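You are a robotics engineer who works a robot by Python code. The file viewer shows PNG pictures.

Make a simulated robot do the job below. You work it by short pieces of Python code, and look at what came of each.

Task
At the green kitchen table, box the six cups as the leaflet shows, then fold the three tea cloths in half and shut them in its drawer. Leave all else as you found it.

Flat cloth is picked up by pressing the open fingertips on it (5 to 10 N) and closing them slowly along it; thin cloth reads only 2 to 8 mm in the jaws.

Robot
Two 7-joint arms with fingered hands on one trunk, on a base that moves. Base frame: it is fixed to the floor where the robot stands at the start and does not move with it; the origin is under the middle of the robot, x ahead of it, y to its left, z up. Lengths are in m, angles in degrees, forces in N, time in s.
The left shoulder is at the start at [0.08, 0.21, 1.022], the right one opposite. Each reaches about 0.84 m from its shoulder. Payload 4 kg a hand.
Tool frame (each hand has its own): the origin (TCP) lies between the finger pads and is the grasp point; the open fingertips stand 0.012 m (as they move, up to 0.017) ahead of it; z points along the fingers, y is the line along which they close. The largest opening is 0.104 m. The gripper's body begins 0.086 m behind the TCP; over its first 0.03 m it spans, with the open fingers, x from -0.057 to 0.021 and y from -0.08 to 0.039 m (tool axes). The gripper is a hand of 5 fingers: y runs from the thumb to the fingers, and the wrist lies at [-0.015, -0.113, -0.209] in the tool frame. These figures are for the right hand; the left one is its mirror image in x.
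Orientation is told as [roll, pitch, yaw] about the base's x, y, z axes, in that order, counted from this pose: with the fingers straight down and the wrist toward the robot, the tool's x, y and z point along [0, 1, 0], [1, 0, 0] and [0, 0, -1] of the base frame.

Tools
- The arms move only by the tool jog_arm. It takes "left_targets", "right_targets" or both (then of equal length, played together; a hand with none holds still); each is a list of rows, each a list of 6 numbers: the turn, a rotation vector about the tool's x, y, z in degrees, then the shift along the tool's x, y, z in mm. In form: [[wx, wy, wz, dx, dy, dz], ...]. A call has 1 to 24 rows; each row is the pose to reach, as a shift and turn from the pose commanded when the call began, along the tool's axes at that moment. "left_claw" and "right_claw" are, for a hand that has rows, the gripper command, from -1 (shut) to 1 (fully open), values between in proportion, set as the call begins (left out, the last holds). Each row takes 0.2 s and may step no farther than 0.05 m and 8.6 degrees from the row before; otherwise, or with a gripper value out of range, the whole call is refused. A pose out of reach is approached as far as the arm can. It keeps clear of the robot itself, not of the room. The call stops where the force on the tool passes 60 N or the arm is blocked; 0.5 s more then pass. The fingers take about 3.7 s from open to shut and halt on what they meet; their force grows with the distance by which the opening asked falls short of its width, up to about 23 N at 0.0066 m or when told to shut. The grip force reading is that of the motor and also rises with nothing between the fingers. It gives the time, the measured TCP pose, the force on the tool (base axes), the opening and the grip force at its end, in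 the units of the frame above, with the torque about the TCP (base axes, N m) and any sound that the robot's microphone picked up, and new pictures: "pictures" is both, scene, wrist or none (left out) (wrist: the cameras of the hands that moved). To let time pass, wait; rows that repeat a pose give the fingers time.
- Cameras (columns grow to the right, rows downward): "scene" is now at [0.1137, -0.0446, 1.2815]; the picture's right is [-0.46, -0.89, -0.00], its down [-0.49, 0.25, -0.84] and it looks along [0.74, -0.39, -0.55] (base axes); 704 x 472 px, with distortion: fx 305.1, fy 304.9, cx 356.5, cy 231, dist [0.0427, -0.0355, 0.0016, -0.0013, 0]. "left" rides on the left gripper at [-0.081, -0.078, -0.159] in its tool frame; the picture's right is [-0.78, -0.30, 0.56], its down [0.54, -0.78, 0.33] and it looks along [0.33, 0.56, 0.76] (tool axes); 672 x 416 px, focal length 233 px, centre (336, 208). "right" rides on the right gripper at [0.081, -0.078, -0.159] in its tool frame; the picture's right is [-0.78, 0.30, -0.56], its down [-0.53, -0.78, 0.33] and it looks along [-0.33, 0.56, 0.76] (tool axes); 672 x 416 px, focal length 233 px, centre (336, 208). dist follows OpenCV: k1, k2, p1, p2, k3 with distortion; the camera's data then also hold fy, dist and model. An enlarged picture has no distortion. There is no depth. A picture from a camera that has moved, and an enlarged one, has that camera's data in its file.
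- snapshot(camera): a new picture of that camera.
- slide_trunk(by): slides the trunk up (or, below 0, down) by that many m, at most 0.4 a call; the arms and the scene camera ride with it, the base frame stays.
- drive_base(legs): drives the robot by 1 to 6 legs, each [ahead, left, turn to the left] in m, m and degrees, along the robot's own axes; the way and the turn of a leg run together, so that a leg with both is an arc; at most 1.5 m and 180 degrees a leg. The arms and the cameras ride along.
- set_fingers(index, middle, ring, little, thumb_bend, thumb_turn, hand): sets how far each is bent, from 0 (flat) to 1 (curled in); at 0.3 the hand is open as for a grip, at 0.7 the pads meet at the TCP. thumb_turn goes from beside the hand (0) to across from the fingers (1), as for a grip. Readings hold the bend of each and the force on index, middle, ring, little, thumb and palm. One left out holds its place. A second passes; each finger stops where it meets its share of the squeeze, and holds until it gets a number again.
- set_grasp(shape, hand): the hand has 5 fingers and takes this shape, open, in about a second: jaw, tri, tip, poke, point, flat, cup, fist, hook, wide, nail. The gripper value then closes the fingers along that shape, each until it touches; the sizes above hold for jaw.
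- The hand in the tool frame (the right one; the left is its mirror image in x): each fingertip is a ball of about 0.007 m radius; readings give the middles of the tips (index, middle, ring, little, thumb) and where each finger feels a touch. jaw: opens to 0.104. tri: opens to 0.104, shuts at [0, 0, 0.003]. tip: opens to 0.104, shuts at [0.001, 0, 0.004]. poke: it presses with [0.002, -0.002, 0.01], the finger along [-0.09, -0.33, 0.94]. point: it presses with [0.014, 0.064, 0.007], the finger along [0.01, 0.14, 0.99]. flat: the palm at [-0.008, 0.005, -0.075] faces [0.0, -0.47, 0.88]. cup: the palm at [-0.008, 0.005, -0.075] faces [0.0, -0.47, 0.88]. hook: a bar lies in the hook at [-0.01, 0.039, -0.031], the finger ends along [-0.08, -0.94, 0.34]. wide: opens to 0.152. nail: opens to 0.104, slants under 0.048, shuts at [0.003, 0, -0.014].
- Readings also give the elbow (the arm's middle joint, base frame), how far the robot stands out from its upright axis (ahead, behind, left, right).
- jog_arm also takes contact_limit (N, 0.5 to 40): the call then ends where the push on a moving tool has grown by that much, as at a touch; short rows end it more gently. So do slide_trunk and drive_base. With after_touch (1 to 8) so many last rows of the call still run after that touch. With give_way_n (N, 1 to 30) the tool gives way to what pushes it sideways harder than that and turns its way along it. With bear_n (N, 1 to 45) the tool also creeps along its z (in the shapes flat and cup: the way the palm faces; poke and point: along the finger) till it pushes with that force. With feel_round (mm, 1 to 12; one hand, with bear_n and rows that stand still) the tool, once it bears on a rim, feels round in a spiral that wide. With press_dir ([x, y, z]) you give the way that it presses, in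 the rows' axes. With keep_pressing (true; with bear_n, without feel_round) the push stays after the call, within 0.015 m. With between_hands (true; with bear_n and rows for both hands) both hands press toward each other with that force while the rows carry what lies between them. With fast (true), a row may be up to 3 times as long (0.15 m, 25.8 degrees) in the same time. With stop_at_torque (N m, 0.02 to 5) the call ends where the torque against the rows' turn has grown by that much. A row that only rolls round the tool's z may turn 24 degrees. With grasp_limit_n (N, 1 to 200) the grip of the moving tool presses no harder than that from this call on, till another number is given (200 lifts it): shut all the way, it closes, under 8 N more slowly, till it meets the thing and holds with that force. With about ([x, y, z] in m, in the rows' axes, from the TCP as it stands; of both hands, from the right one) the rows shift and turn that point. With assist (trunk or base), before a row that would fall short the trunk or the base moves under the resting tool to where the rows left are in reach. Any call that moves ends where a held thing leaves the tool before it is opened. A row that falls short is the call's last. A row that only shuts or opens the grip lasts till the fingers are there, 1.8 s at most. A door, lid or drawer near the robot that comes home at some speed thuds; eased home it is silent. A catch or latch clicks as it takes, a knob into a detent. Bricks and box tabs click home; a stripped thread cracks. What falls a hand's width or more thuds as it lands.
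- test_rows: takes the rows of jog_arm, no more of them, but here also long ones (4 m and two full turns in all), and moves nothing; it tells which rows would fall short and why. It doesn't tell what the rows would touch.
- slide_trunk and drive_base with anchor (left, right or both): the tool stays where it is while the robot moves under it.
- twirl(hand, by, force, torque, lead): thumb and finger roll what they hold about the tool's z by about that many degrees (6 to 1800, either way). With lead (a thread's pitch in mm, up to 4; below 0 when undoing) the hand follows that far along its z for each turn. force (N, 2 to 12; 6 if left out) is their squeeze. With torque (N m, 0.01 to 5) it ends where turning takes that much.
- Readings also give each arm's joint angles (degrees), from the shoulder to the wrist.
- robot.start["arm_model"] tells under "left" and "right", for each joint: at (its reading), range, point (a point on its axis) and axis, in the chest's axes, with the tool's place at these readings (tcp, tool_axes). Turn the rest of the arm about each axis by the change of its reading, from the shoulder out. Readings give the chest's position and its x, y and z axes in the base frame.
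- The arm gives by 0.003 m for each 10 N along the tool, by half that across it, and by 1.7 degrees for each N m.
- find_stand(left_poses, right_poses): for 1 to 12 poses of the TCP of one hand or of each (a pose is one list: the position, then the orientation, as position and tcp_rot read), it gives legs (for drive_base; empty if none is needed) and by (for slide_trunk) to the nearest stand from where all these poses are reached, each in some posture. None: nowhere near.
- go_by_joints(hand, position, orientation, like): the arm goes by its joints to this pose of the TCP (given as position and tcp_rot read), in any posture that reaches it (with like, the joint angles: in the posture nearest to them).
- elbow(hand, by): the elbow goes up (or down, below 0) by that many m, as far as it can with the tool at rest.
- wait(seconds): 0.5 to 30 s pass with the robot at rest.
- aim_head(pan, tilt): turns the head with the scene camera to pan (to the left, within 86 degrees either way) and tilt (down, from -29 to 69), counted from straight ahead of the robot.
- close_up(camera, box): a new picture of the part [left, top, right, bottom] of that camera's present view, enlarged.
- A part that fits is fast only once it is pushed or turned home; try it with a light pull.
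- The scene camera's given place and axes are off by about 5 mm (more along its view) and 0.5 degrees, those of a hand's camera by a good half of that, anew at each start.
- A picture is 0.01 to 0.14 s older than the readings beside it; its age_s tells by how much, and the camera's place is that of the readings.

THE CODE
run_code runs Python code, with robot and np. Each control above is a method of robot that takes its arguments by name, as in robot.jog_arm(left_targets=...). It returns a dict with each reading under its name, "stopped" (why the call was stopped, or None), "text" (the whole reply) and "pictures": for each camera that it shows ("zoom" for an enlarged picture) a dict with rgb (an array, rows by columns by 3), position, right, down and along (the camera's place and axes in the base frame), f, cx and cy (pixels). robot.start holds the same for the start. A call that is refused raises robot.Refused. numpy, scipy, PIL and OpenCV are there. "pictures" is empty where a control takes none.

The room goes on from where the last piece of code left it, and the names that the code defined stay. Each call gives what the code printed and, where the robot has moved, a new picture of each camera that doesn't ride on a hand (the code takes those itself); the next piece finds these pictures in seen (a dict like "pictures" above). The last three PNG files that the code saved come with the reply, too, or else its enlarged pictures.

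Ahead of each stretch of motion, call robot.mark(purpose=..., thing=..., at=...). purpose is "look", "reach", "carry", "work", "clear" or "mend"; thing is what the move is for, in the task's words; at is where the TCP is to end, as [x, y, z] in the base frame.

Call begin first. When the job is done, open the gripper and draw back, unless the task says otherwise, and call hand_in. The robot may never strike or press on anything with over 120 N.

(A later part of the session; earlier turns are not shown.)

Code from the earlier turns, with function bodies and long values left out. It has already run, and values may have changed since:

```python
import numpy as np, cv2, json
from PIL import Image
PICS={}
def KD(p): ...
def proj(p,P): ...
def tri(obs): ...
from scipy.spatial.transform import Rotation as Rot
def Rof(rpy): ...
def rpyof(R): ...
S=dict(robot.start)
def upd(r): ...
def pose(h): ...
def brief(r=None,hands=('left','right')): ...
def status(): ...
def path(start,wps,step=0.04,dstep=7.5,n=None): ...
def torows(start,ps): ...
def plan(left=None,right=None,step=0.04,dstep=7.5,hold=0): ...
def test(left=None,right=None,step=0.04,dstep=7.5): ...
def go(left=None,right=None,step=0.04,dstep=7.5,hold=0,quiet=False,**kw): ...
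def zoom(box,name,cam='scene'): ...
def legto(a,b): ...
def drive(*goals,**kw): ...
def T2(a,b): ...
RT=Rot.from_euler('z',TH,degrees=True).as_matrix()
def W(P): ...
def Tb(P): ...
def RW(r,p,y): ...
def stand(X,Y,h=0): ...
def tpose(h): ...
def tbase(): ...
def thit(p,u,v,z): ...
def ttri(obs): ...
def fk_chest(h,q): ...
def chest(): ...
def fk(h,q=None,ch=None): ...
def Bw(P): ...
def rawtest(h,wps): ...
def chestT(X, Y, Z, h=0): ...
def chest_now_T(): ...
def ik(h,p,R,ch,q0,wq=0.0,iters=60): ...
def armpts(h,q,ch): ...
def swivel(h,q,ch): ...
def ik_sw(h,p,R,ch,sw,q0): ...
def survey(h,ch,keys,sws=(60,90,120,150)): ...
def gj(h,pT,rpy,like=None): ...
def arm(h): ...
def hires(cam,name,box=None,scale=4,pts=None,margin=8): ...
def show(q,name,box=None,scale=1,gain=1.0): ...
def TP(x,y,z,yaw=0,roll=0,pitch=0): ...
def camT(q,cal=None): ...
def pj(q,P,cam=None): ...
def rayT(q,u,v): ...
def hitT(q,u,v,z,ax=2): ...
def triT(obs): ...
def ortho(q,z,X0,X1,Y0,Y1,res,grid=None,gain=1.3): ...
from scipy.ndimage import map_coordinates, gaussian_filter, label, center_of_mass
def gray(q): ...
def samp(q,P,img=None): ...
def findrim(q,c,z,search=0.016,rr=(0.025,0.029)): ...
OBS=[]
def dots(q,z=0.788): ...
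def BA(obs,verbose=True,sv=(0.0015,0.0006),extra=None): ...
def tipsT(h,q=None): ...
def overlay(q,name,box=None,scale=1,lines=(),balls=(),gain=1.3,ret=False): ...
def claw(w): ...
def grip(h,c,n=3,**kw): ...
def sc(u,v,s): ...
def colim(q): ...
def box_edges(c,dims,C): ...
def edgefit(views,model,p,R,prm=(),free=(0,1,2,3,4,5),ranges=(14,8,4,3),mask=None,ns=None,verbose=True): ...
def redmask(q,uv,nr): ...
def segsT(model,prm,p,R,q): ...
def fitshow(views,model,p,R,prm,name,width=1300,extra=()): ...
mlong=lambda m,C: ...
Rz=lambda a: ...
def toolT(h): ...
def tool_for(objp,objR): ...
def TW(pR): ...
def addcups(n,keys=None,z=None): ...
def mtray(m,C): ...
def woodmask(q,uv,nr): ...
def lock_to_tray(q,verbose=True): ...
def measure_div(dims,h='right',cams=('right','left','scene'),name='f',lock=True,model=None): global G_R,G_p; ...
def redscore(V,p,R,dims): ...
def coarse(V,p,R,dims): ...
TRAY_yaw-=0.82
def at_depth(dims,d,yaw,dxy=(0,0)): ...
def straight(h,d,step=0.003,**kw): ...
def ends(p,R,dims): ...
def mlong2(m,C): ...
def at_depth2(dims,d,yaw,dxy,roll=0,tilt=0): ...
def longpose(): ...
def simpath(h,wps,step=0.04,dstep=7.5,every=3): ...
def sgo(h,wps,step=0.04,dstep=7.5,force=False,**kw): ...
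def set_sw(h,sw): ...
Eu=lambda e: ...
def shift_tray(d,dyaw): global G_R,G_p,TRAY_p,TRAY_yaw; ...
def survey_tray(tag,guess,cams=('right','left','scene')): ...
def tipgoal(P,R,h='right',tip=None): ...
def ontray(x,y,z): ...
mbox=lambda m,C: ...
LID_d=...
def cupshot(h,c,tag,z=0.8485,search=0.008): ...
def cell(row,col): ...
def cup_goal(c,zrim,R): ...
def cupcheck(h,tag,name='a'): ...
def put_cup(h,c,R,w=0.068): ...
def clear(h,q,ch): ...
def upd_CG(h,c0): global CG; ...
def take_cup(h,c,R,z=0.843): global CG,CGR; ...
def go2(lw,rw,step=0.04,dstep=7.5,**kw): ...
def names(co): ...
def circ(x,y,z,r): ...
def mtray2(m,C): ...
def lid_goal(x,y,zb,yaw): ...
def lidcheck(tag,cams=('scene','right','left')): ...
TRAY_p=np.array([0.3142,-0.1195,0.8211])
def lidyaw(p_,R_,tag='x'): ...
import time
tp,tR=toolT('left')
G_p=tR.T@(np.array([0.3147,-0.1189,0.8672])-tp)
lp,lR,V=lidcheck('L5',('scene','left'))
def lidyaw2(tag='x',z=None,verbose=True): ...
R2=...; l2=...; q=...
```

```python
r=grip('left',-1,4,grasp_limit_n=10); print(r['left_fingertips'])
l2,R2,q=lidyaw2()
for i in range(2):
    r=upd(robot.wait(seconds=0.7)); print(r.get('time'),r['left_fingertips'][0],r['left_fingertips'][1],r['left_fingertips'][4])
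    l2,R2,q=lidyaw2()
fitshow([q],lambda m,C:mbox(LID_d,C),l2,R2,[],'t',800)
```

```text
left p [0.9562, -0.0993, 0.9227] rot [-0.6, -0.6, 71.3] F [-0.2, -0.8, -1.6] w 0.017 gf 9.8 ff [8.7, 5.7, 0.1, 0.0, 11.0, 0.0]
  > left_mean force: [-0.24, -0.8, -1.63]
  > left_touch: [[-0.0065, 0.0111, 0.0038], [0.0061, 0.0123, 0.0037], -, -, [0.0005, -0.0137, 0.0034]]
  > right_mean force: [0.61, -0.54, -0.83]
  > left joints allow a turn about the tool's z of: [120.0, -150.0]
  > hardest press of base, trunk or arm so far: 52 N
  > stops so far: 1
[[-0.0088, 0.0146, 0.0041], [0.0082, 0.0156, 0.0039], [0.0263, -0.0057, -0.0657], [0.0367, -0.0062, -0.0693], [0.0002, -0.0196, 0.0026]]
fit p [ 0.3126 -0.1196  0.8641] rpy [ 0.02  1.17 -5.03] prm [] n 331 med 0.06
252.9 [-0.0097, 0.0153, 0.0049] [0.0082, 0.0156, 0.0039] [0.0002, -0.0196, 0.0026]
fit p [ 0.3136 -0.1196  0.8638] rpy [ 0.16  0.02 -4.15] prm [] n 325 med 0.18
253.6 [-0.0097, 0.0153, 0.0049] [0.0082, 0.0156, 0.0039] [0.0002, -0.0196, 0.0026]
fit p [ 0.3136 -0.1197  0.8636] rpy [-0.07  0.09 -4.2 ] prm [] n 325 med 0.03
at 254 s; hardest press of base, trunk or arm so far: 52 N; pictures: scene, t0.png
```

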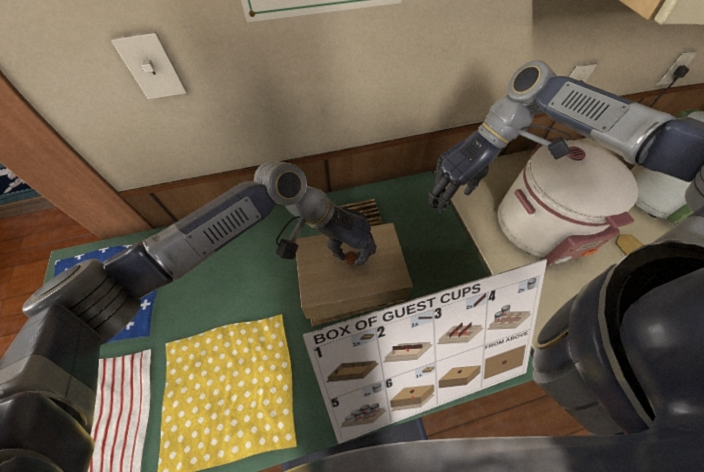

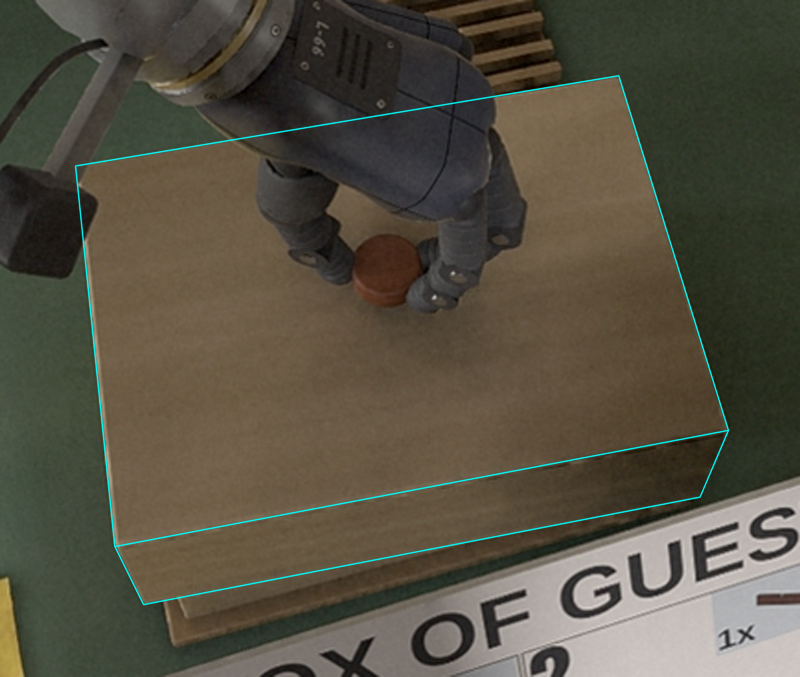

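```python
tp,tR=toolT('left')
G_p=tR.T@(np.array([0.3136,-0.1197,0.8637])-tp); G_R=tR.T@Eu([0.0,0.05,-4.18])
sgo('left',[lid_goal(TRAY_p[0],TRAY_p[1],0.8235,TRAY_yaw)],step=0.002,dstep=1.0,hold=1)
print(S['left_fingertips'])
l2,R2,q=lidyaw2()
fitshow([q],lambda m,C:mbox(LID_d,C),l2,R2,[],'t',800)
```

```text
{'clear': (0.071, 'cam-leaf'), 'err': 0.0, 'margin': 48, 'j6': 65, 'jump': 1, 'sw': 61, 'n': 5, 'ok': True}
left p [0.9553, -0.1002, 0.9211] rot [-0.6, -0.4, 75.7] F [0.1, 0.2, -1.5] w 0.0166 gf 10.3 ff [7.7, 5.5, 0.0, 0.0, 9.9, 0.1]
  > left_touch: [[-0.007, 0.0116, 0.0047], [0.0065, 0.0122, 0.004], -, -, [0.0001, -0.0137, 0.0028]]
  > left joints allow a turn about the tool's z of: [120.0, -140.0]
  > hardest press of base, trunk or arm so far: 52 N
  > stops so far: 1
left T [ 0.3149 -0.1196  0.9211] [  -0.6   -0.4 -107.9] q [ 14.   56.6 -82.6  77.5  85.1 -64.6 -52.8] sw 63 elbow [0.24 0.26 1.12] (0.071, 'cam-leaf')
[[-0.0097, 0.0153, 0.0049], [0.0082, 0.0156, 0.0039], [0.0263, -0.0057, -0.0657], [0.0367, -0.0062, -0.0693], [0.0002, -0.0196, 0.0026]]
fit p [ 0.3144 -0.1187  0.8621] rpy [0.25 0.26 0.36] prm [] n 317 med 0.26
at 255 s; hardest press of base, trunk or arm so far: 52 N; pictures: scene, t0.png
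```

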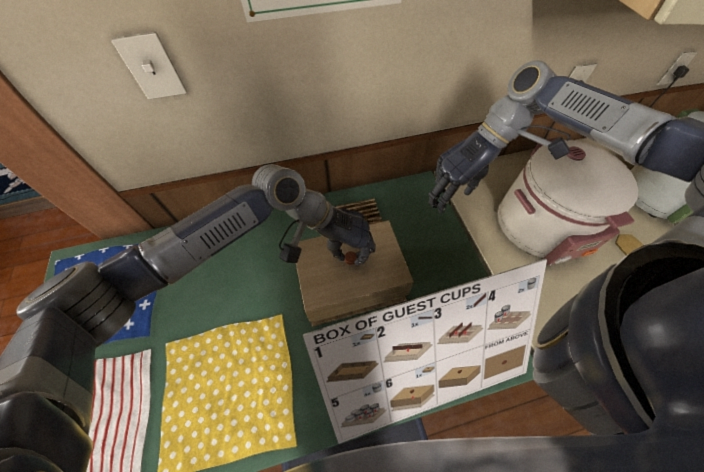

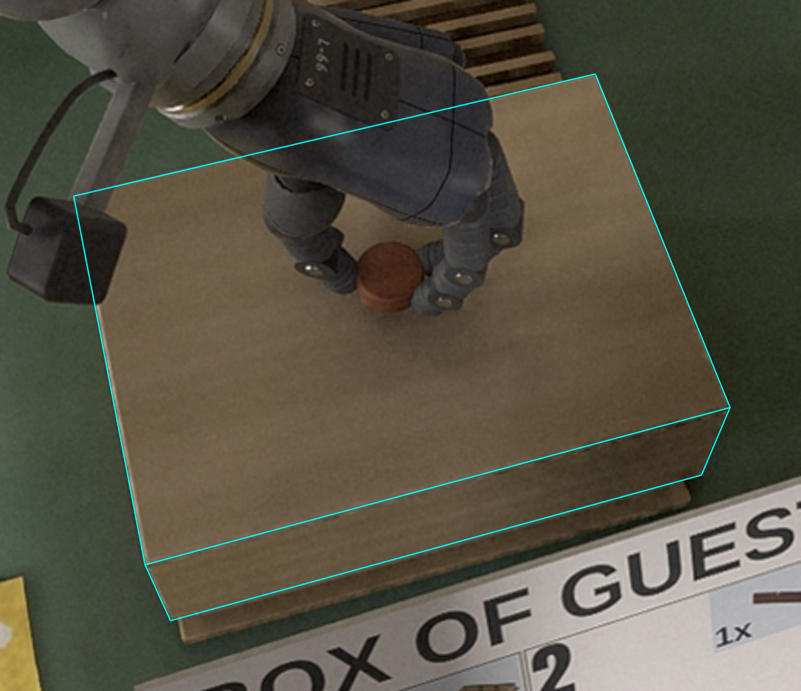

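```python
r=straight('left',[0,-0.0005,-0.012],step=0.003,contact_limit=5)
print(r['stopped']); l2,R2,q=lidyaw2()
if not r['stopped'] and abs(l2[2]-0.850)<0.0025 and np.abs(Rot.from_matrix(R2).as_euler('xyz',degrees=True)[:2]).max()<1.5:
    r=straight('left',[0,0,-0.025],step=0.005,contact_limit=5); print(r['stopped']); l2,R2,q=lidyaw2()
print(tpose('left'))
fitshow([q],lambda m,C:mbox(LID_d,C),l2,R2,[],'t',800)
```

```text
left p [0.9554, -0.0989, 0.9087] rot [-0.6, -0.4, 75.7] F [-0.4, -0.3, -0.9] w 0.0166 gf 9.8 ff [7.8, 5.4, 0.0, 0.0, 9.9, 0.0]
  > left_touch: [[-0.0068, 0.0117, 0.0054], [0.0056, 0.0123, 0.004], -, -, [0.0005, -0.0143, 0.0032]]
  > left joints allow a turn about the tool's z of: [120.0, -150.0]
  > hardest press of base, trunk or arm so far: 52 N
  > stops so far: 1
None
fit p [ 0.3143 -0.1198  0.8497] rpy [0.19 0.12 0.21] prm [] n 315 med 0.01
STOPPED: stopped in row 5 (left hand): the force on the tool changed by as much as was asked; the commanded pose now lies on the row's line, as far along as the tool got
left p [0.9551, -0.0987, 0.8882] rot [-0.5, -0.6, 75.8] F [0.5, 0.2, 0.2] w 0.0166 gf 10.6 ff [8.0, 5.5, 0.1, 0.0, 10.3, 0.0]
  > left_touch: [[-0.0065, 0.0108, 0.0052], [0.0062, 0.0113, 0.0049], -, -, [-0.0004, -0.0142, 0.0028]]
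  > left joints allow a turn about the tool's z of: [120.0, -160.0]
  > hardest press of base, trunk or arm so far: 52 N
  > stops so far: 1
  > stopped in row 5 (left hand): the force on the tool changed by as much as was asked; the commanded pose now lies on the row's line, as far along as the tool got
stopped in row 5 (left hand): the force on the tool changed by as much as was asked; the commanded pose now lies on the row's line, as far along as the tool got
fit p [ 0.3148 -0.1201  0.8302] rpy [ 0.27 -0.1   0.37] prm [] n 297 med 0.22
(array([ 0.315 , -0.1211,  0.8882]), array([  -0.5 ,   -0.6 , -107.76]))
at 258 s; hardest press of base, trunk or arm so far: 52 N; pictures: scene, t0.png
```

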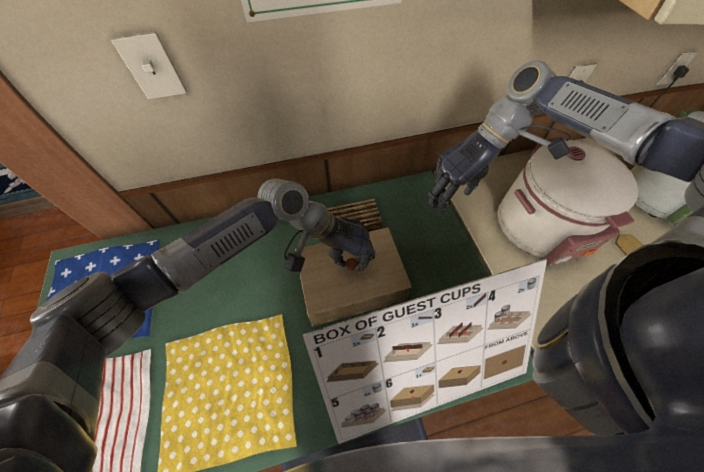

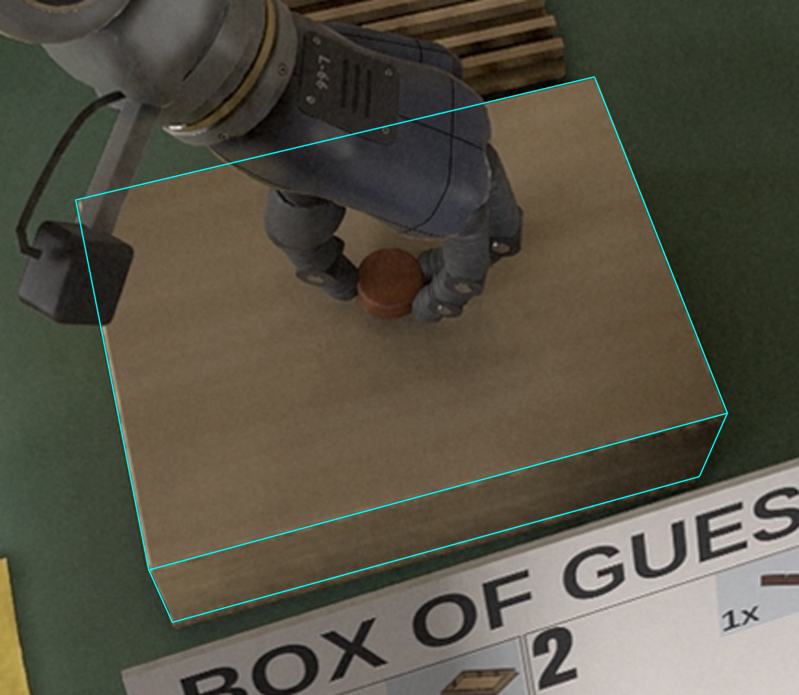

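```python
P=[(TRAY_p[0]+x,TRAY_p[1]+y,z) for x in(-.095,.095) for y in(-.13,-0.06) for z in(0.78,0.87)]
q=hires('right','rightLidOn',pts=P,scale=4); show(q['rgb'],'a')
zoom([300,255,550,445],'b','scene')
```

```text
at 258 s; hardest press of base, trunk or arm so far: 52 N; pictures: a.png, b.png
```

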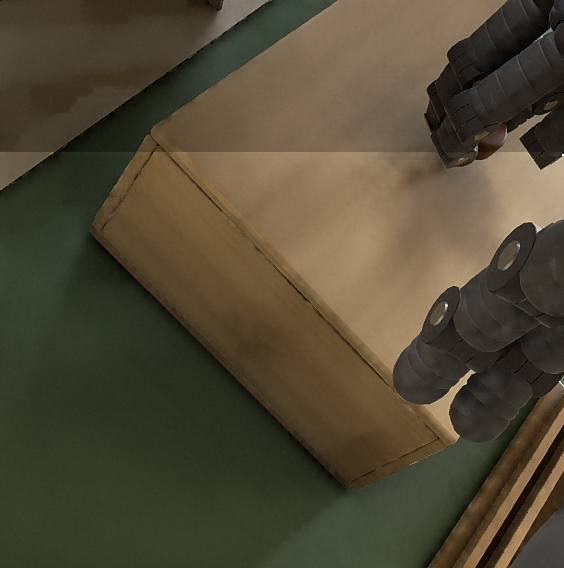

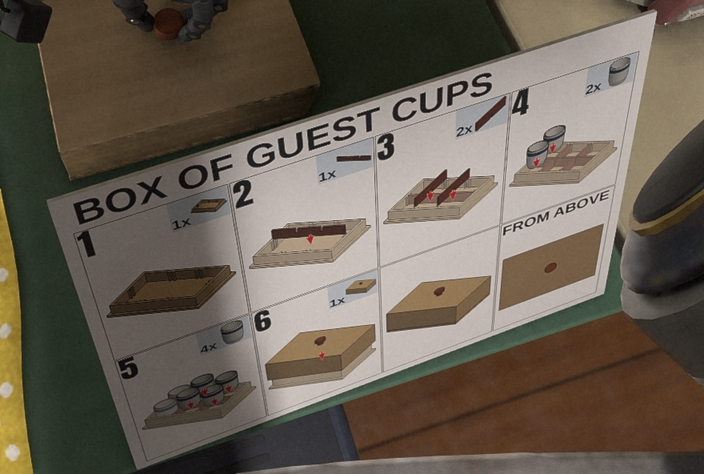

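```python
for k in ['d0','d1','t0','t1','t2','t3']:
    q=PICS[k]; print(k,Tb(q['position']).round(2),(RT.T@np.array(q['along'])).round(2))
im=np.vstack([np.hstack([np.asarray(PICS[k]['rgb']).astype(np.uint8) for k in ks]) for ks in(['d0','d1'],['t0','t1'],['t2','t3'])])
Image.fromarray((255*(im/255.)**(1/1.3)).astype(np.uint8)).save('a.png'); print(OBS)
```

```text
d0 [1.11 0.97 1.3 ] [-0.94 -0.   -0.34]
d1 [-0.35  0.79  1.28] [ 0.52 -0.67 -0.53]
t0 [-0.37  0.03  1.42] [ 0.77  0.02 -0.64]
t1 [-0.26  0.1   1.68] [ 0.51 -0.14 -0.85]
t2 [-0.26  0.1   1.68] [ 0.51 -0.14 -0.85]
t3 [-0.02 -0.05  1.67] [ 0.51 -0.14 -0.85]
[('scene3', 'cupA', np.float64(540.3153235873215), np.float64(199.07014270162605)), ('left3', 'cupA', np.float64(121.50568639112292), np.float64(868.4498724141501)), ('scene4', 'cupA', np.float64(693.5883069339923), np.float64(216.04724879716713)), ('right4', 'cupA', np.float64(898.6919915385829), np.float64(403.6331666077601)), ('right5', 'cupA', np.float64(786.263960105028), np.float64(478.1518787669134)), ('scene3', 'cupB', np.float64(549.4983824054583), np.float64(277.6189028784489)), ('left3', 'cupB', np.float64(216.66175997659306), np.float64(850.3348197314299)), ('right3', 'cupB', np.float64(781.0982716144198), np.float64(549.848970411255)), ('scene4', 'cupB', np.float64(702.6335788190042), np.float64(301.44858167271263)), ('right4', 'cupB', np.float64(810.7166022224011), np.float64(473.15728448728487)), ('right5', 'cupB', np.float64(597.794050707102), np.float64(621.1038083579334)), ('scene3', 'cupC', np.float64(1022.7517634384154), np.float64(111.94888320178727)), ('right3', 'cupC', np.float64(1310.9254349784958), np.float64(807.3221778541746)), ('scene3', 'cupD', np.float64(946.4134963656422), np.float64(298.7976159123817)), ('left3', 'cupD', np.float64(316.38867918354754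), np.float64(447.51532946713394)), ('right3', 'cupD', np.float64(1103.498869210245), np.float64(897.4535816483703)), ('scene4', 'cupD', np.float64(1164.9955462167368), np.float64(324.9416770652237)), ('right4', 'cupD', np.float64(1204.1048849487781), np.float64(912.3395096954482)), ('right5', 'cupD', np.float64(1317.6949521572521), np.float64(1385.3756549694954)), ('scene3', 'cupE', np.float64(1011.1927649641359), np.float64(386.2647458105914)), ('left3', 'cupE', np.float64(425.22107717320375), np.float64(370.43344324057676)), ('right3', 'cupE', np.float64(1077.708922389456), np.float64(1022.1959192496994)), ('scene4', 'cupE', np.float64(1242.3186184776696), np.float64(421.9088758351585)), ('left4', 'cupE', np.float64(570.8522430948587), np.float64(170.1754076190822)), ('right4', 'cupE', np.float64(1179.6959087086145), np.float64(1063.5282773757062)), ('scene3', 'cupF', np.float64(1118.4424871519418), np.float64(329.7367813011401)), ('right3', 'cupF', np.float64(1211.1334953639273), np.float64(1050.91763677871)), ('scene4', 'cupF', np.float64(1366.884287560702), np.float64(359.15605203694264)), ('right4', 'cupF', np.float64(1334.6295227973815), np.float64(1101.3047308693824)), ('right10', 'cupD', np.float64(119.961742227782), np.float64(816.5513144529198)), ('right10', 'cupE', np.float64(490.2049610558821), np.float64(449.7178995230943)), ('left10', 'cupE', np.float64(463.66143866475693), np.float64(210.6517538473854)), ('scene10', 'cupA', np.float64(663.152582774198), np.float64(50.33176109903172)), ('scene10', 'cupB', np.float64(674.8133978091425), np.float64(157.09033489142377)), ('scene10', 'cupD', np.float64(1252.9758097612976), np.float64(186.89733399974153)), ('scene10', 'cupE', np.float64(1349.6887413127922), np.float64(308.3501137382299)), ('scene10', 'cupF', np.float64(1505.1283008300493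), np.float64(229.78656187437616)), ('right6', 'cupA', np.float64(803.8782937786726), np.float64(213.60261330175)), ('right6', 'cupB', np.float64(477.6460326496783), np.float64(387.5622679133946)), ('right9', 'cupA', np.float64(255.1964094143883), np.float64(52.201211079454424))]
at 258 s; hardest press of base, trunk or arm so far: 52 N; pictures: a.png
```

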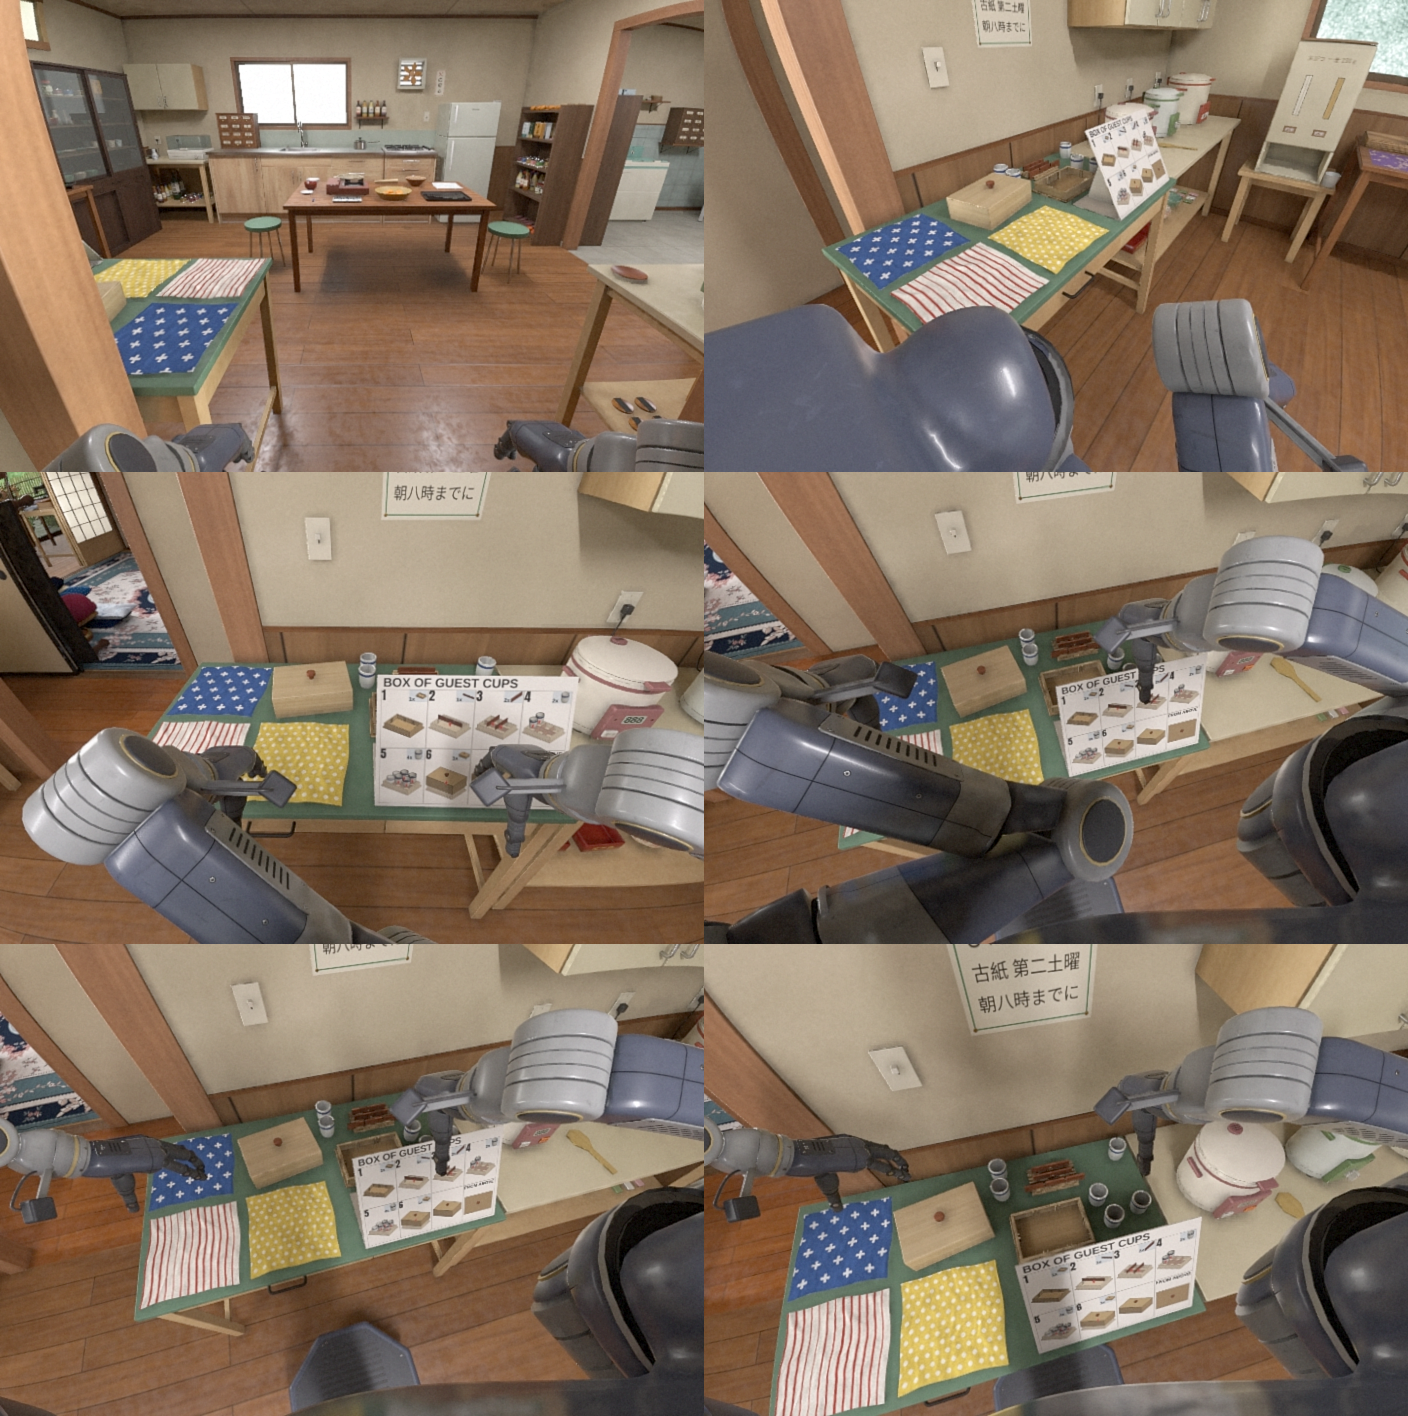

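```python
q=PICS['d0']; q.setdefault('cam','scene')
for nm,u,v in(('leg1',297,291),('leg2',475,291),('stoolL',263,264),('stoolR',505,275),('greenleg',280,412),('side',563,424)):
    print(nm,hitT(q,u,v,0.0).round(2))
chn=chest_now_T(); print(chn,tbase())
def chT(X,Y,z,h=0):
    bx,by,bh=tbase(); c,Rc=chest_now_T(); M=Rz(h-bh)
    d=M@np.array([c[0]-bx,c[1]-by,0]); return np.array([X+d[0],Y+d[1],z]),M@Rc
print(fk('right',np.array(S['right_joint angles']),chn)[2].round(3)); print(S['right_joint angles'],S['left_joint angles'])
def sols(h,p,R,ch,sw):
    out=[]
    for q0 in([10,40,-50,70,80,-50,-50],[10,40,50,70,-80,-50,50],[10,40,-50,70,0,50,0],[10,40,50,70,0,50,0],[10,40,-50,70,0,-50,0],[10,40,50,70,0,-50,0],[10,40,-50,70,-100,-50,100],[10,40,50,70,100,-50,-100],[10,40,-50,70,100,50,-100],[10,40,50,70,-100,50,100]):
        q,e=ik_sw(h,np.array(p,float),R,ch,sw,np.array(q0,float))
        if e<1e-3 and not any(np.abs(q-o).max()<3 for o in out): out.append(q)
    return out
for zc in(1.1,1.2):
  for nm,h,p,rpy,bs in(('handle0','right',(-0.04,0.26,0.72),(0,-40,0),(-0.58,0.45)),('handle1','right',(-0.28,0.26,0.72),(0,-40,0),(-0.58,0.45)),('red','right',(0.15,0.385,0.79),(0,0,12),(-0.58,0.45)),('red','left',(0.15,0.595,0.79),(0,0,-12),(-0.58,0.45)),('lay','right',(-0.15,0.29,0.69),(0,0,12),(-0.58,0.45)),('lay','left',(-0.15,0.5,0.69),(0,0,-12),(-0.58,0.45)),('blue','left',(0.44,0.595,0.79),(0,0,-12),(-0.3,0.45))):
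    for sw in(25,55):
        print(zc,nm,h,sw,[s_.round().astype(int).tolist() for s_ in sols(h,p,Rof(rpy),chT(*bs,zc),sw)])
```

```text
leg1 [-1.02  0.5   0.  ]
leg2 [-1.02  1.93  0.  ]
stoolL [-1.51  0.09  0.  ]
stoolR [-1.28  2.29  0.  ]
greenleg [0.05 0.61 0.  ]
side [0.11 1.91 0.  ]
(array([-0.0787, -0.0316,  1.291 ]), array([[ 1.    ,  0.0045,  0.0027],
       [-0.0045,  1.    , -0.0013],
       [-0.0028,  0.0012,  1.    ]])) (np.float64(-0.08186275851852724), np.float64(-0.030676029204206156), -0.15999999999996817)
[[-0.001 -0.24   1.361]
 [-0.001 -0.24   1.291]
 [ 0.039 -0.32   1.285]
 [ 0.116 -0.517  1.274]
 [ 0.206 -0.487  1.25 ]
 [ 0.402 -0.466  1.2  ]
 [ 0.392 -0.425  1.144]]
[63.1, 85.8, -103.6, 69.0, 127.8, -83.9, -105.6] [13.3, 53.0, -83.2, 73.6, 83.7, -62.2, -56.8]
1.1 handle0 right 25 [[-75, -19, 55, 95, -53, -20, 72], [-75, -19, 55, 95, 127, 20, -108], [105, 19, -124, 95, 127, 20, -108]]
1.1 handle0 right 55 [[-101, -38, 58, 95, -56, -38, 98], [-101, -38, 58, 95, 124, 38, -82], [79, 38, -122, 95, 124, 38, -82]]
1.1 handle1 right 25 []
1.1 handle1 right 55 []
1.1 red right 25 [[-3, 64, -28, 35, 20, -59, 7]]
1.1 red right 55 [[4, 70, -59, 35, 44, -54, 17]]
1.1 red left 25 [[7, 62, -28, 40, 25, -61, -1]]
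1.1 red left 55 [[15, 69, -60, 40, 48, -55, 9]]
1.1 lay right 25 [[-88, -20, 70, 109, 12, -65, 12]]
1.1 lay right 55 [[-105, -43, 67, 109, 17, -59, 39]]
1.1 lay left 25 [[52, 20, -94, 104, -1, -72, 36]]
1.1 lay left 55 [[44, 43, -106, 104, 9, -70, 61]]
1.1 blue left 25 [[5, 64, -28, 35, 26, -59, -2]]
1.1 blue left 55 [[12, 70, -59, 35, 50, -53, 6]]
1.2 handle0 right 25 [[-81, -15, 59, 73, 72, 20, -53], [99, 15, -121, 73, -108, -20, 127], [99, 15, -121, 73, 72, 20, -53]]
1.2 handle0 right 55 [[-106, -30, 58, 73, 99, 37, -56], [74, 30, -122, 73, -81, -37, 124], [74, 30, -122, 73, 99, 37, -56]]
1.2 handle1 right 25 []
1.2 handle1 right 55 []
1.2 red right 25 [[-7, 62, -27, 18, 21, -41, 4]]
1.2 red right 55 [[-3, 65, -58, 18, 46, -39, 10]]
1.2 red left 25 [[3, 58, -28, 25, 27, -44, -5]]
1.2 red left 55 [[9, 63, -60, 25, 51, -40, 2]]
1.2 lay right 25 [[-78, -18, 57, 93, 8, -46, 12]]
1.2 lay right 55 [[-103, -37, 58, 93, 7, -43, 42]]
1.2 lay left 25 [[61, 17, -106, 88, -7, -53, 41]]
1.2 lay left 55 [[45, 37, -114, 88, 0, -55, 67]]
1.2 blue left 25 [[2, 62, -27, 18, 29, -41, -8]]
1.2 blue left 55 [[5, 65, -58, 18, 54, -38, -2]]
at 258 s; hardest press of base, trunk or arm so far: 52 N; pictures: none, as the robot has not moved
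```

```python
ks=['z2','z3','z_t1','zcol','z_cloths','wl2']
ims=[cv2.resize(np.asarray(PICS[k]['rgb']).astype(np.uint8),(704,472)) for k in ks]
im=np.vstack([np.hstack(ims[i:i+2]) for i in(0,2,4)])
Image.fromarray((255*(im/255.)**(1/1.3)).astype(np.uint8)).save('a.png')
ims=[]
for k,bx in(('t0',[225,330,315,390]),('t2',[240,305,330,365]),('d1',[330,255,420,315])):
    im=np.asarray(PICS[k]['rgb']).astype(np.uint8)[bx[1]:bx[3],bx[0]:bx[2]]; ims.append(cv2.resize(im,None,fx=6,fy=6,interpolation=cv2.INTER_CUBIC))
Image.fromarray((255*(np.hstack(ims)/255.)**(1/1.4)).astype(np.uint8)).save('b.png')
```

```text
at 258 s; hardest press of base, trunk or arm so far: 52 N; pictures: a.png, b.png
```

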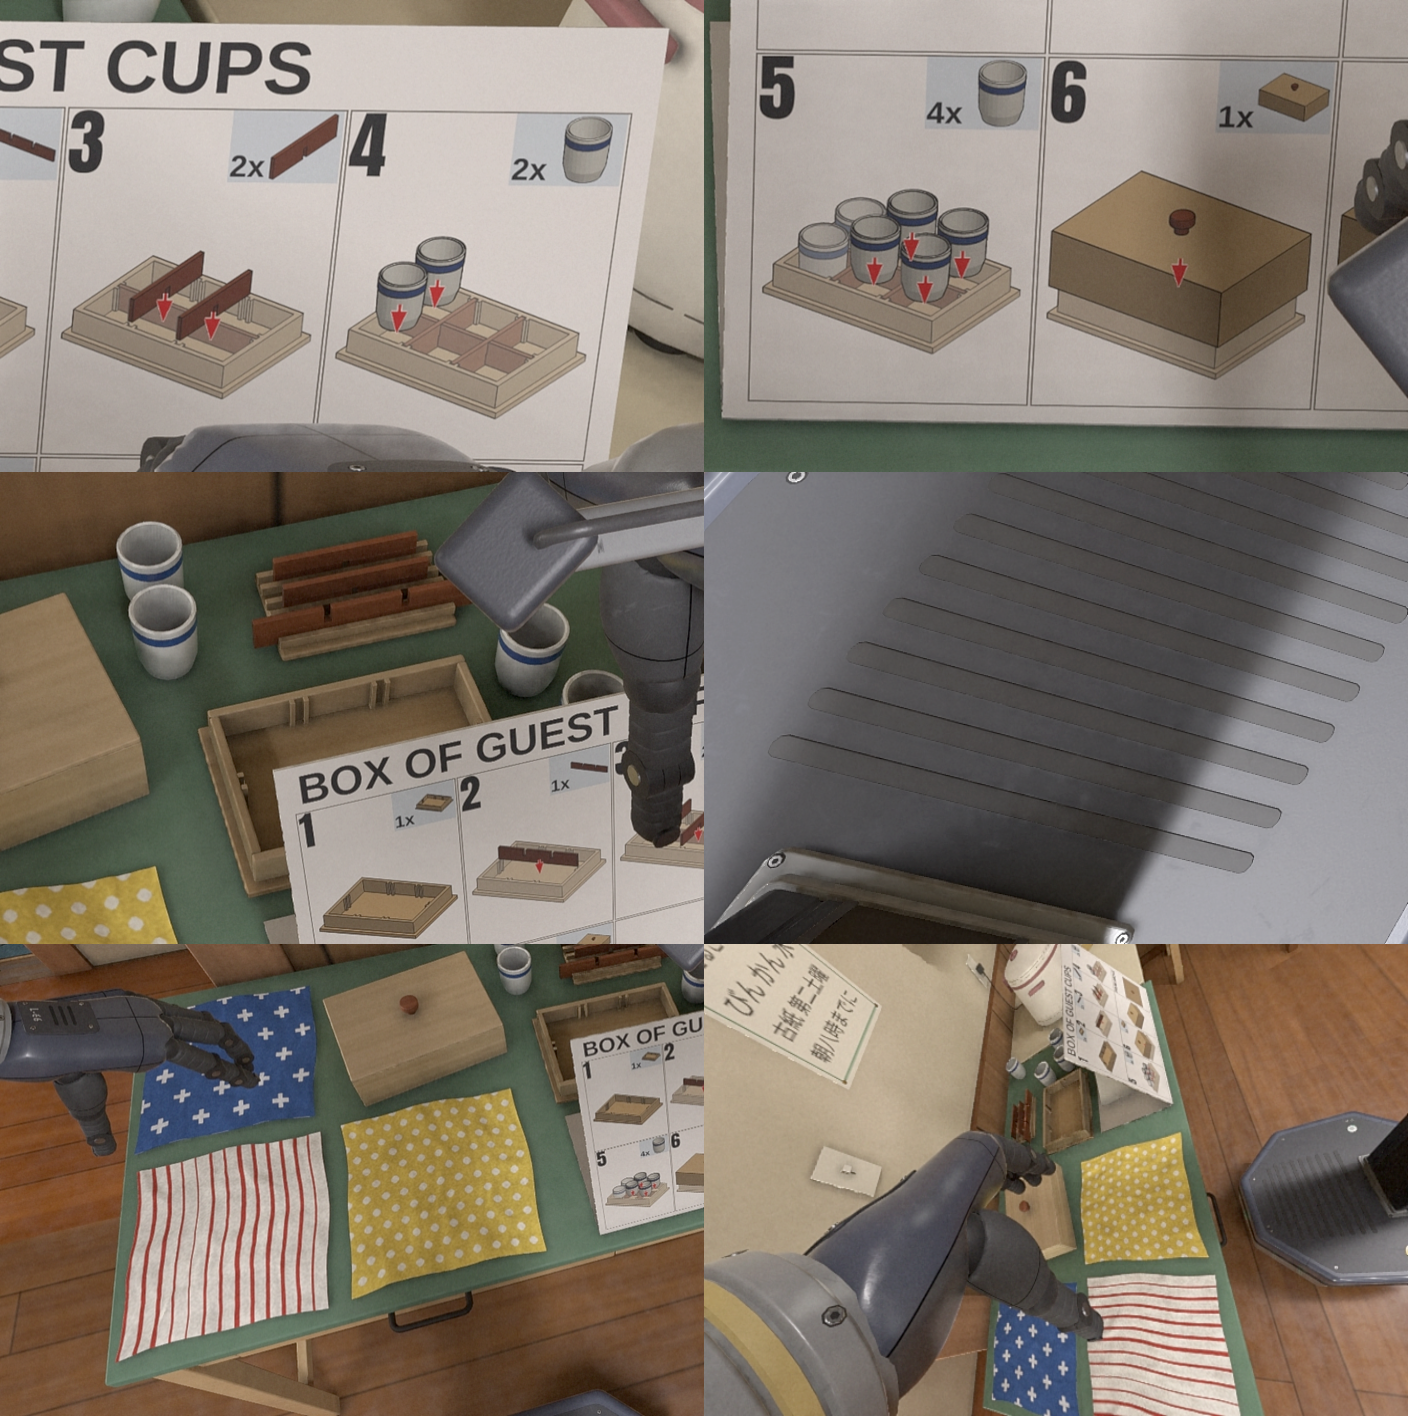

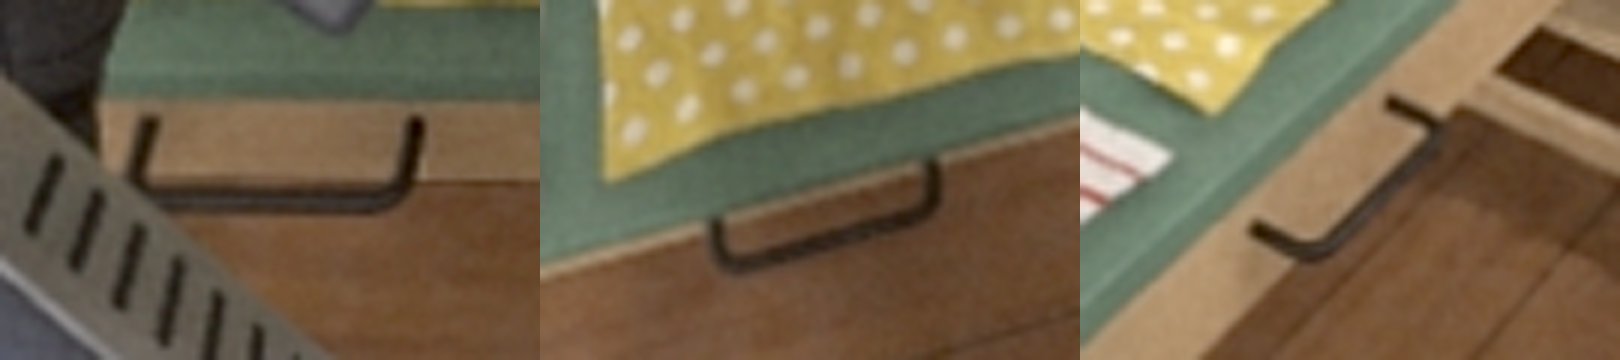

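```python
for k in PICS:
    if 'cam' not in PICS[k]: print(k,'nocam')
def c6(k,bx,i,u,v): return (PICS[k],bx[0]+(u-540*i+0.5)/6-0.5,bx[1]+(v+0.5)/6-0.5)
for k in('t0','t2','d1','z_cloths'): PICS[k].setdefault('cam','scene')
PICS['wl2'].setdefault('cam','left')
b0,b2,b1=[225,330],[240,305],[330,255]
print('root L',triT([c6('t0',b0,0,151,119),c6('d1',b1,2,1256,229)]))
print('root R',triT([c6('t0',b0,0,417,119),c6('d1',b1,2,1391,101)]))
print('cornerL',triT([c6('t0',b0,0,132,200),c6('d1',b1,2,1310,262),c6('t2',b2,1,722,270)]))
print('cornerR',triT([c6('t0',b0,0,404,200),c6('d1',b1,2,1450,127),c6('t2',b2,1,938,212)]))
for X in(0.015,0.025):
    print(X,'front bottom',hitT(*c6('t0',b0,0,450,180),X,0),hitT(*c6('d1',b1,2,1250,305),X,0),'table lower edge',hitT(*c6('t0',b0,0,450,99),0.0,0))
q=PICS['wl2']; print(q['rgb'].shape)
im=np.asarray(q['rgb']).astype(np.uint8); Image.fromarray((255*(cv2.resize(im[120:330,470:672],None,fx=4,fy=4,interpolation=cv2.INTER_CUBIC)/255.)**(1/1.6)).astype(np.uint8)).save('a.png')
```

```text
h_r nocam
h_l nocam
h_r2 nocam
z1 nocam
d1 nocam
z_leaf nocam
z_parts nocam
z_box nocam
t0 nocam
z2 nocam
z3 nocam
t1 nocam
z_t1 nocam
w_left1 nocam
w_right1 nocam
zl1 nocam
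zl2 nocam
zr1 nocam
zcol nocam
t2 nocam
z_cloths nocam
wl2 nocam
t3 nocam
wl3 nocam
wr3 nocam
wr10 nocam
b nocam
root L (array([0.0173, 0.3015, 0.7023]), array([0.0002, 0.0002]))
root R (array([0.0183, 0.1903, 0.703 ]), array([0.0002, 0.0002]))
cornerL (array([-0.0138,  0.3015,  0.6991]), array([0.002 , 0.0015, 0.0008]))
cornerR (array([-0.0158,  0.1903,  0.7037]), array([0.0009, 0.0002, 0.001 ]))
0.015 front bottom [0.015  0.1814 0.6583] [0.015  0.3092 0.6623] table lower edge [0.     0.1674 0.7535]
0.025 front bottom [0.025  0.1854 0.6383] [0.025  0.296  0.6451] table lower edge [0.     0.1674 0.7535]
(416, 672, 3)
at 258 s; hardest press of base, trunk or arm so far: 52 N; pictures: a.png
```

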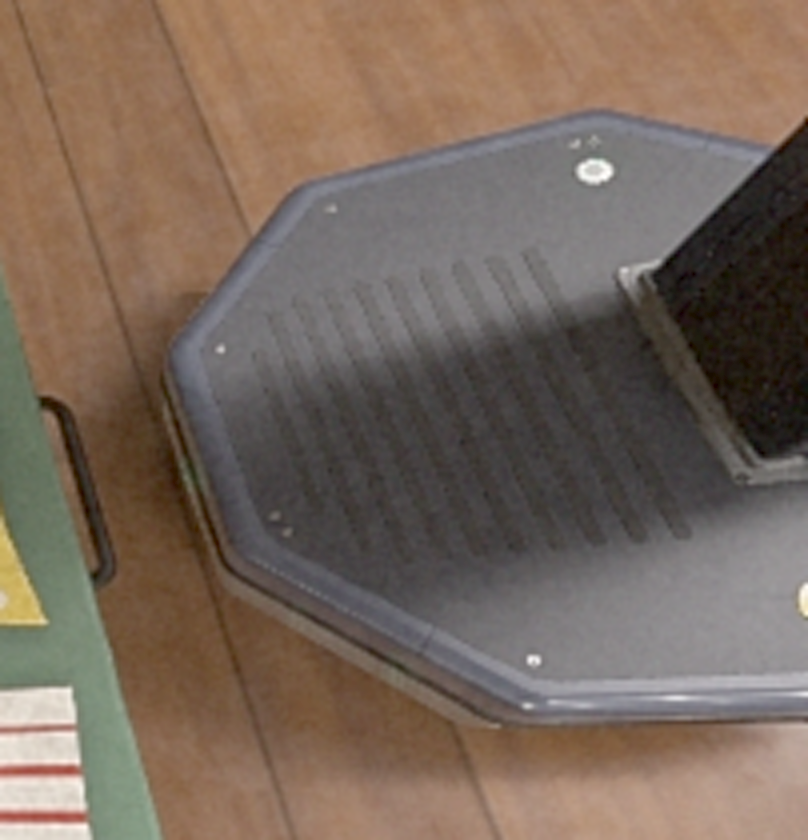

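```python
tp,tR=toolT('left')
lw=[TW((tp+[0,0,0.045],tR)),TW((np.array([0.33,0.0,1.0]),Rof([0,5,-85]))),TW((np.array([0.36,0.2,1.06]),Rof([0,0,-35])))]
print(simpath('left',lw,0.04,7.5,2))
rp,rR=toolT('right'); print(rp,rpyof(rR))
rw=[TW((np.array([0.33,-0.31,1.07]),Rof([0,0,100]))),TW((np.array([0.31,-0.27,1.125]),Rof([0,0,90])))]
print(simpath('right',rw,0.04,7.5,1))
print(test(left=lw)); print(test(right=rw))
```

```text
1 [ 0.318 -0.095  0.948] [  -1.    1. -103.] [ 19.  58. -82.  84.  83. -67. -45.] e0.000 sw62 (0.08, 'cam-leaf')
3 [ 0.326 -0.029  0.984] [ -0.   4. -90.] [ 32.  61. -83.  96.  79. -71. -32.] e0.000 sw63 (0.108, 'cam-leaf')
5 [0.335 0.031 1.009] [  0.   4. -77.] [ 44.  62. -82. 104.  76. -73. -22.] e0.000 sw63 (0.14, 'cam-leaf')
7 [0.343 0.088 1.026] [  1.   3. -63.] [ 56.  62. -81. 110.  74. -74. -15.] e0.000 sw62 (0.169, 'cam-leaf')
9 [0.352 0.144 1.043] [  0.   1. -49.] [ 66.  62. -79. 113.  72. -75.  -9.] e0.000 sw60 (0.201, 'cam-leaf')
11 [0.36 0.2  1.06] [  0.   0. -35.] [ 74.  62. -76. 114.  70. -76.  -3.] e0.000 sw59 (0.226, 'hand-wall')
{'clear': (0.074, 'cam-leaf'), 'err': 0.0, 'margin': 33, 'j6': 65, 'jump': 7, 'sw': 59, 'n': 12, 'ok': True}
[ 0.3596 -0.3613  0.9893] [  0.2   -0.2  104.84]
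0 [ 0.349 -0.344  1.017] [  0.  -0. 103.] [  65.   89. -102.   75.  129.  -82. -100.] e0.000 sw99 (0.07, 'fore-cab')
1 [ 0.339 -0.326  1.044] [  0.  -0. 102.] [  67.   92. -100.   82.  131.  -81.  -94.] e0.000 sw99 (0.066, 'fore-cab')
2 [ 0.329 -0.309  1.072] [  0.   0. 100.] [ 69.  95. -98.  88. 133. -79. -88.] e0.000 sw99 (0.07, 'fore-cab')
3 [ 0.32  -0.289  1.098] [ 0.  0. 95.] [ 71.  99. -95.  94. 135. -76. -80.] e0.000 sw100 (0.084, 'fore-cab')
4 [ 0.31  -0.27   1.125] [ 0.  0. 90.] [ 73. 103. -92.  99. 137. -72. -72.] e0.000 sw101 (0.104, 'wrist-cab')
{'clear': (0.066, 'fore-cab'), 'err': 0.0, 'margin': 21, 'j6': 72, 'jump': 8, 'sw': 101, 'n': 5, 'ok': True}
every row is in reach
None
every row is in reach
None
at 258 s; hardest press of base, trunk or arm so far: 52 N; pictures: scene
```

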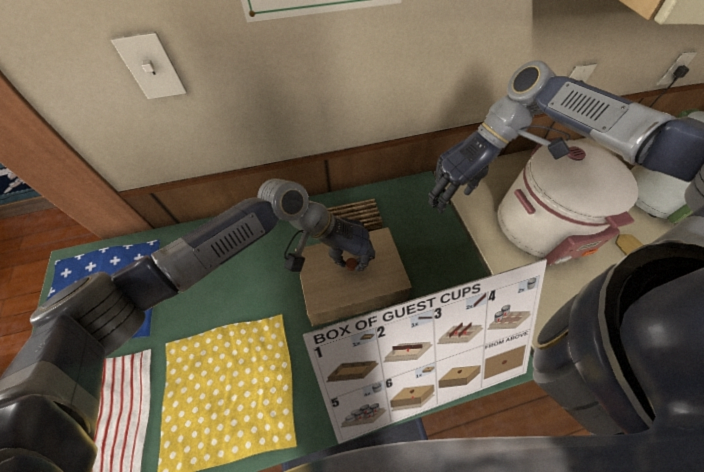

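```python
robot.mark(purpose="clear",thing="lid",at=list(W([0.36,0.2,1.06])))
grip('left',claw(0.045),1)
go2(lw,rw,0.04,7.5)
qs=hires('scene','sceneCl0',box=[0,190,430,472],scale=4); show(qs['rgb'],'a')
```

```text
left p [0.9551, -0.0991, 0.8876] rot [-0.5, -0.6, 75.8] F [1.2, 0.1, 0.0] w 0.0444 gf 0.1 ff [0.1, 0.0, 0.0, 0.0, 0.1, 0.1]
  > left_mean force: [0.99, 0.04, 0.3]
  > right_mean force: [0.49, -0.76, -0.79]
  > left joints allow a turn about the tool's z of: [120.0, -160.0]
  > hardest press of base, trunk or arm so far: 52 N
  > stops so far: 1
left {'clear': (0.073, 'cam-leaf'), 'err': 0.0, 'margin': 33, 'j6': 65, 'jump': 7, 'sw': 59, 'n': 12, 'ok': True}
right {'clear': (0.066, 'fore-cab'), 'err': 0.0, 'margin': 21, 'j6': 72, 'jump': 8, 'sw': 101, 'n': 5, 'ok': True}
left p [0.9306, -0.4227, 1.0602] rot [0.1, -0.1, 148.6] F [1.0, 0.2, -0.5] w 0.0444 gf 0.1 ff [0.0, 0.1, 0.0, 0.0, 0.0, 0.1]
right p [0.951, 0.0488, 1.125] rot [0.0, -0.1, -86.4] F [0.3, 0.0, -0.2] w 0.0629 gf 0.0 ff [0.1, 0.1, 0.1, 0.1, 0.0, 0.0]
  > left joints allow a turn about the tool's z of: [180.0, -150.0]
  > right joints allow a turn about the tool's z of: [0.0, -90.0]
  > hardest press of base, trunk or arm so far: 52 N
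  > stops so far: 1
left T [0.3596 0.2008 1.0602] [  0.1  -0.1 -35. ] q [ 74.8  61.5 -75.5 114.4  70.  -76.3  -3.4] sw 58 elbow [0.05 0.44 1.14] (0.228, 'hand-wall')
right T [ 0.3099 -0.2686  1.125 ] [-0.  -0.1 90. ] q [ 73.5 101.5 -90.6  99.4 136.  -72.9 -70.9] sw 99 elbow [ 0.06 -0.53  1.35] (0.107, 'wrist-cab')
at 263 s; hardest press of base, trunk or arm so far: 52 N; pictures: scene, a.png
```

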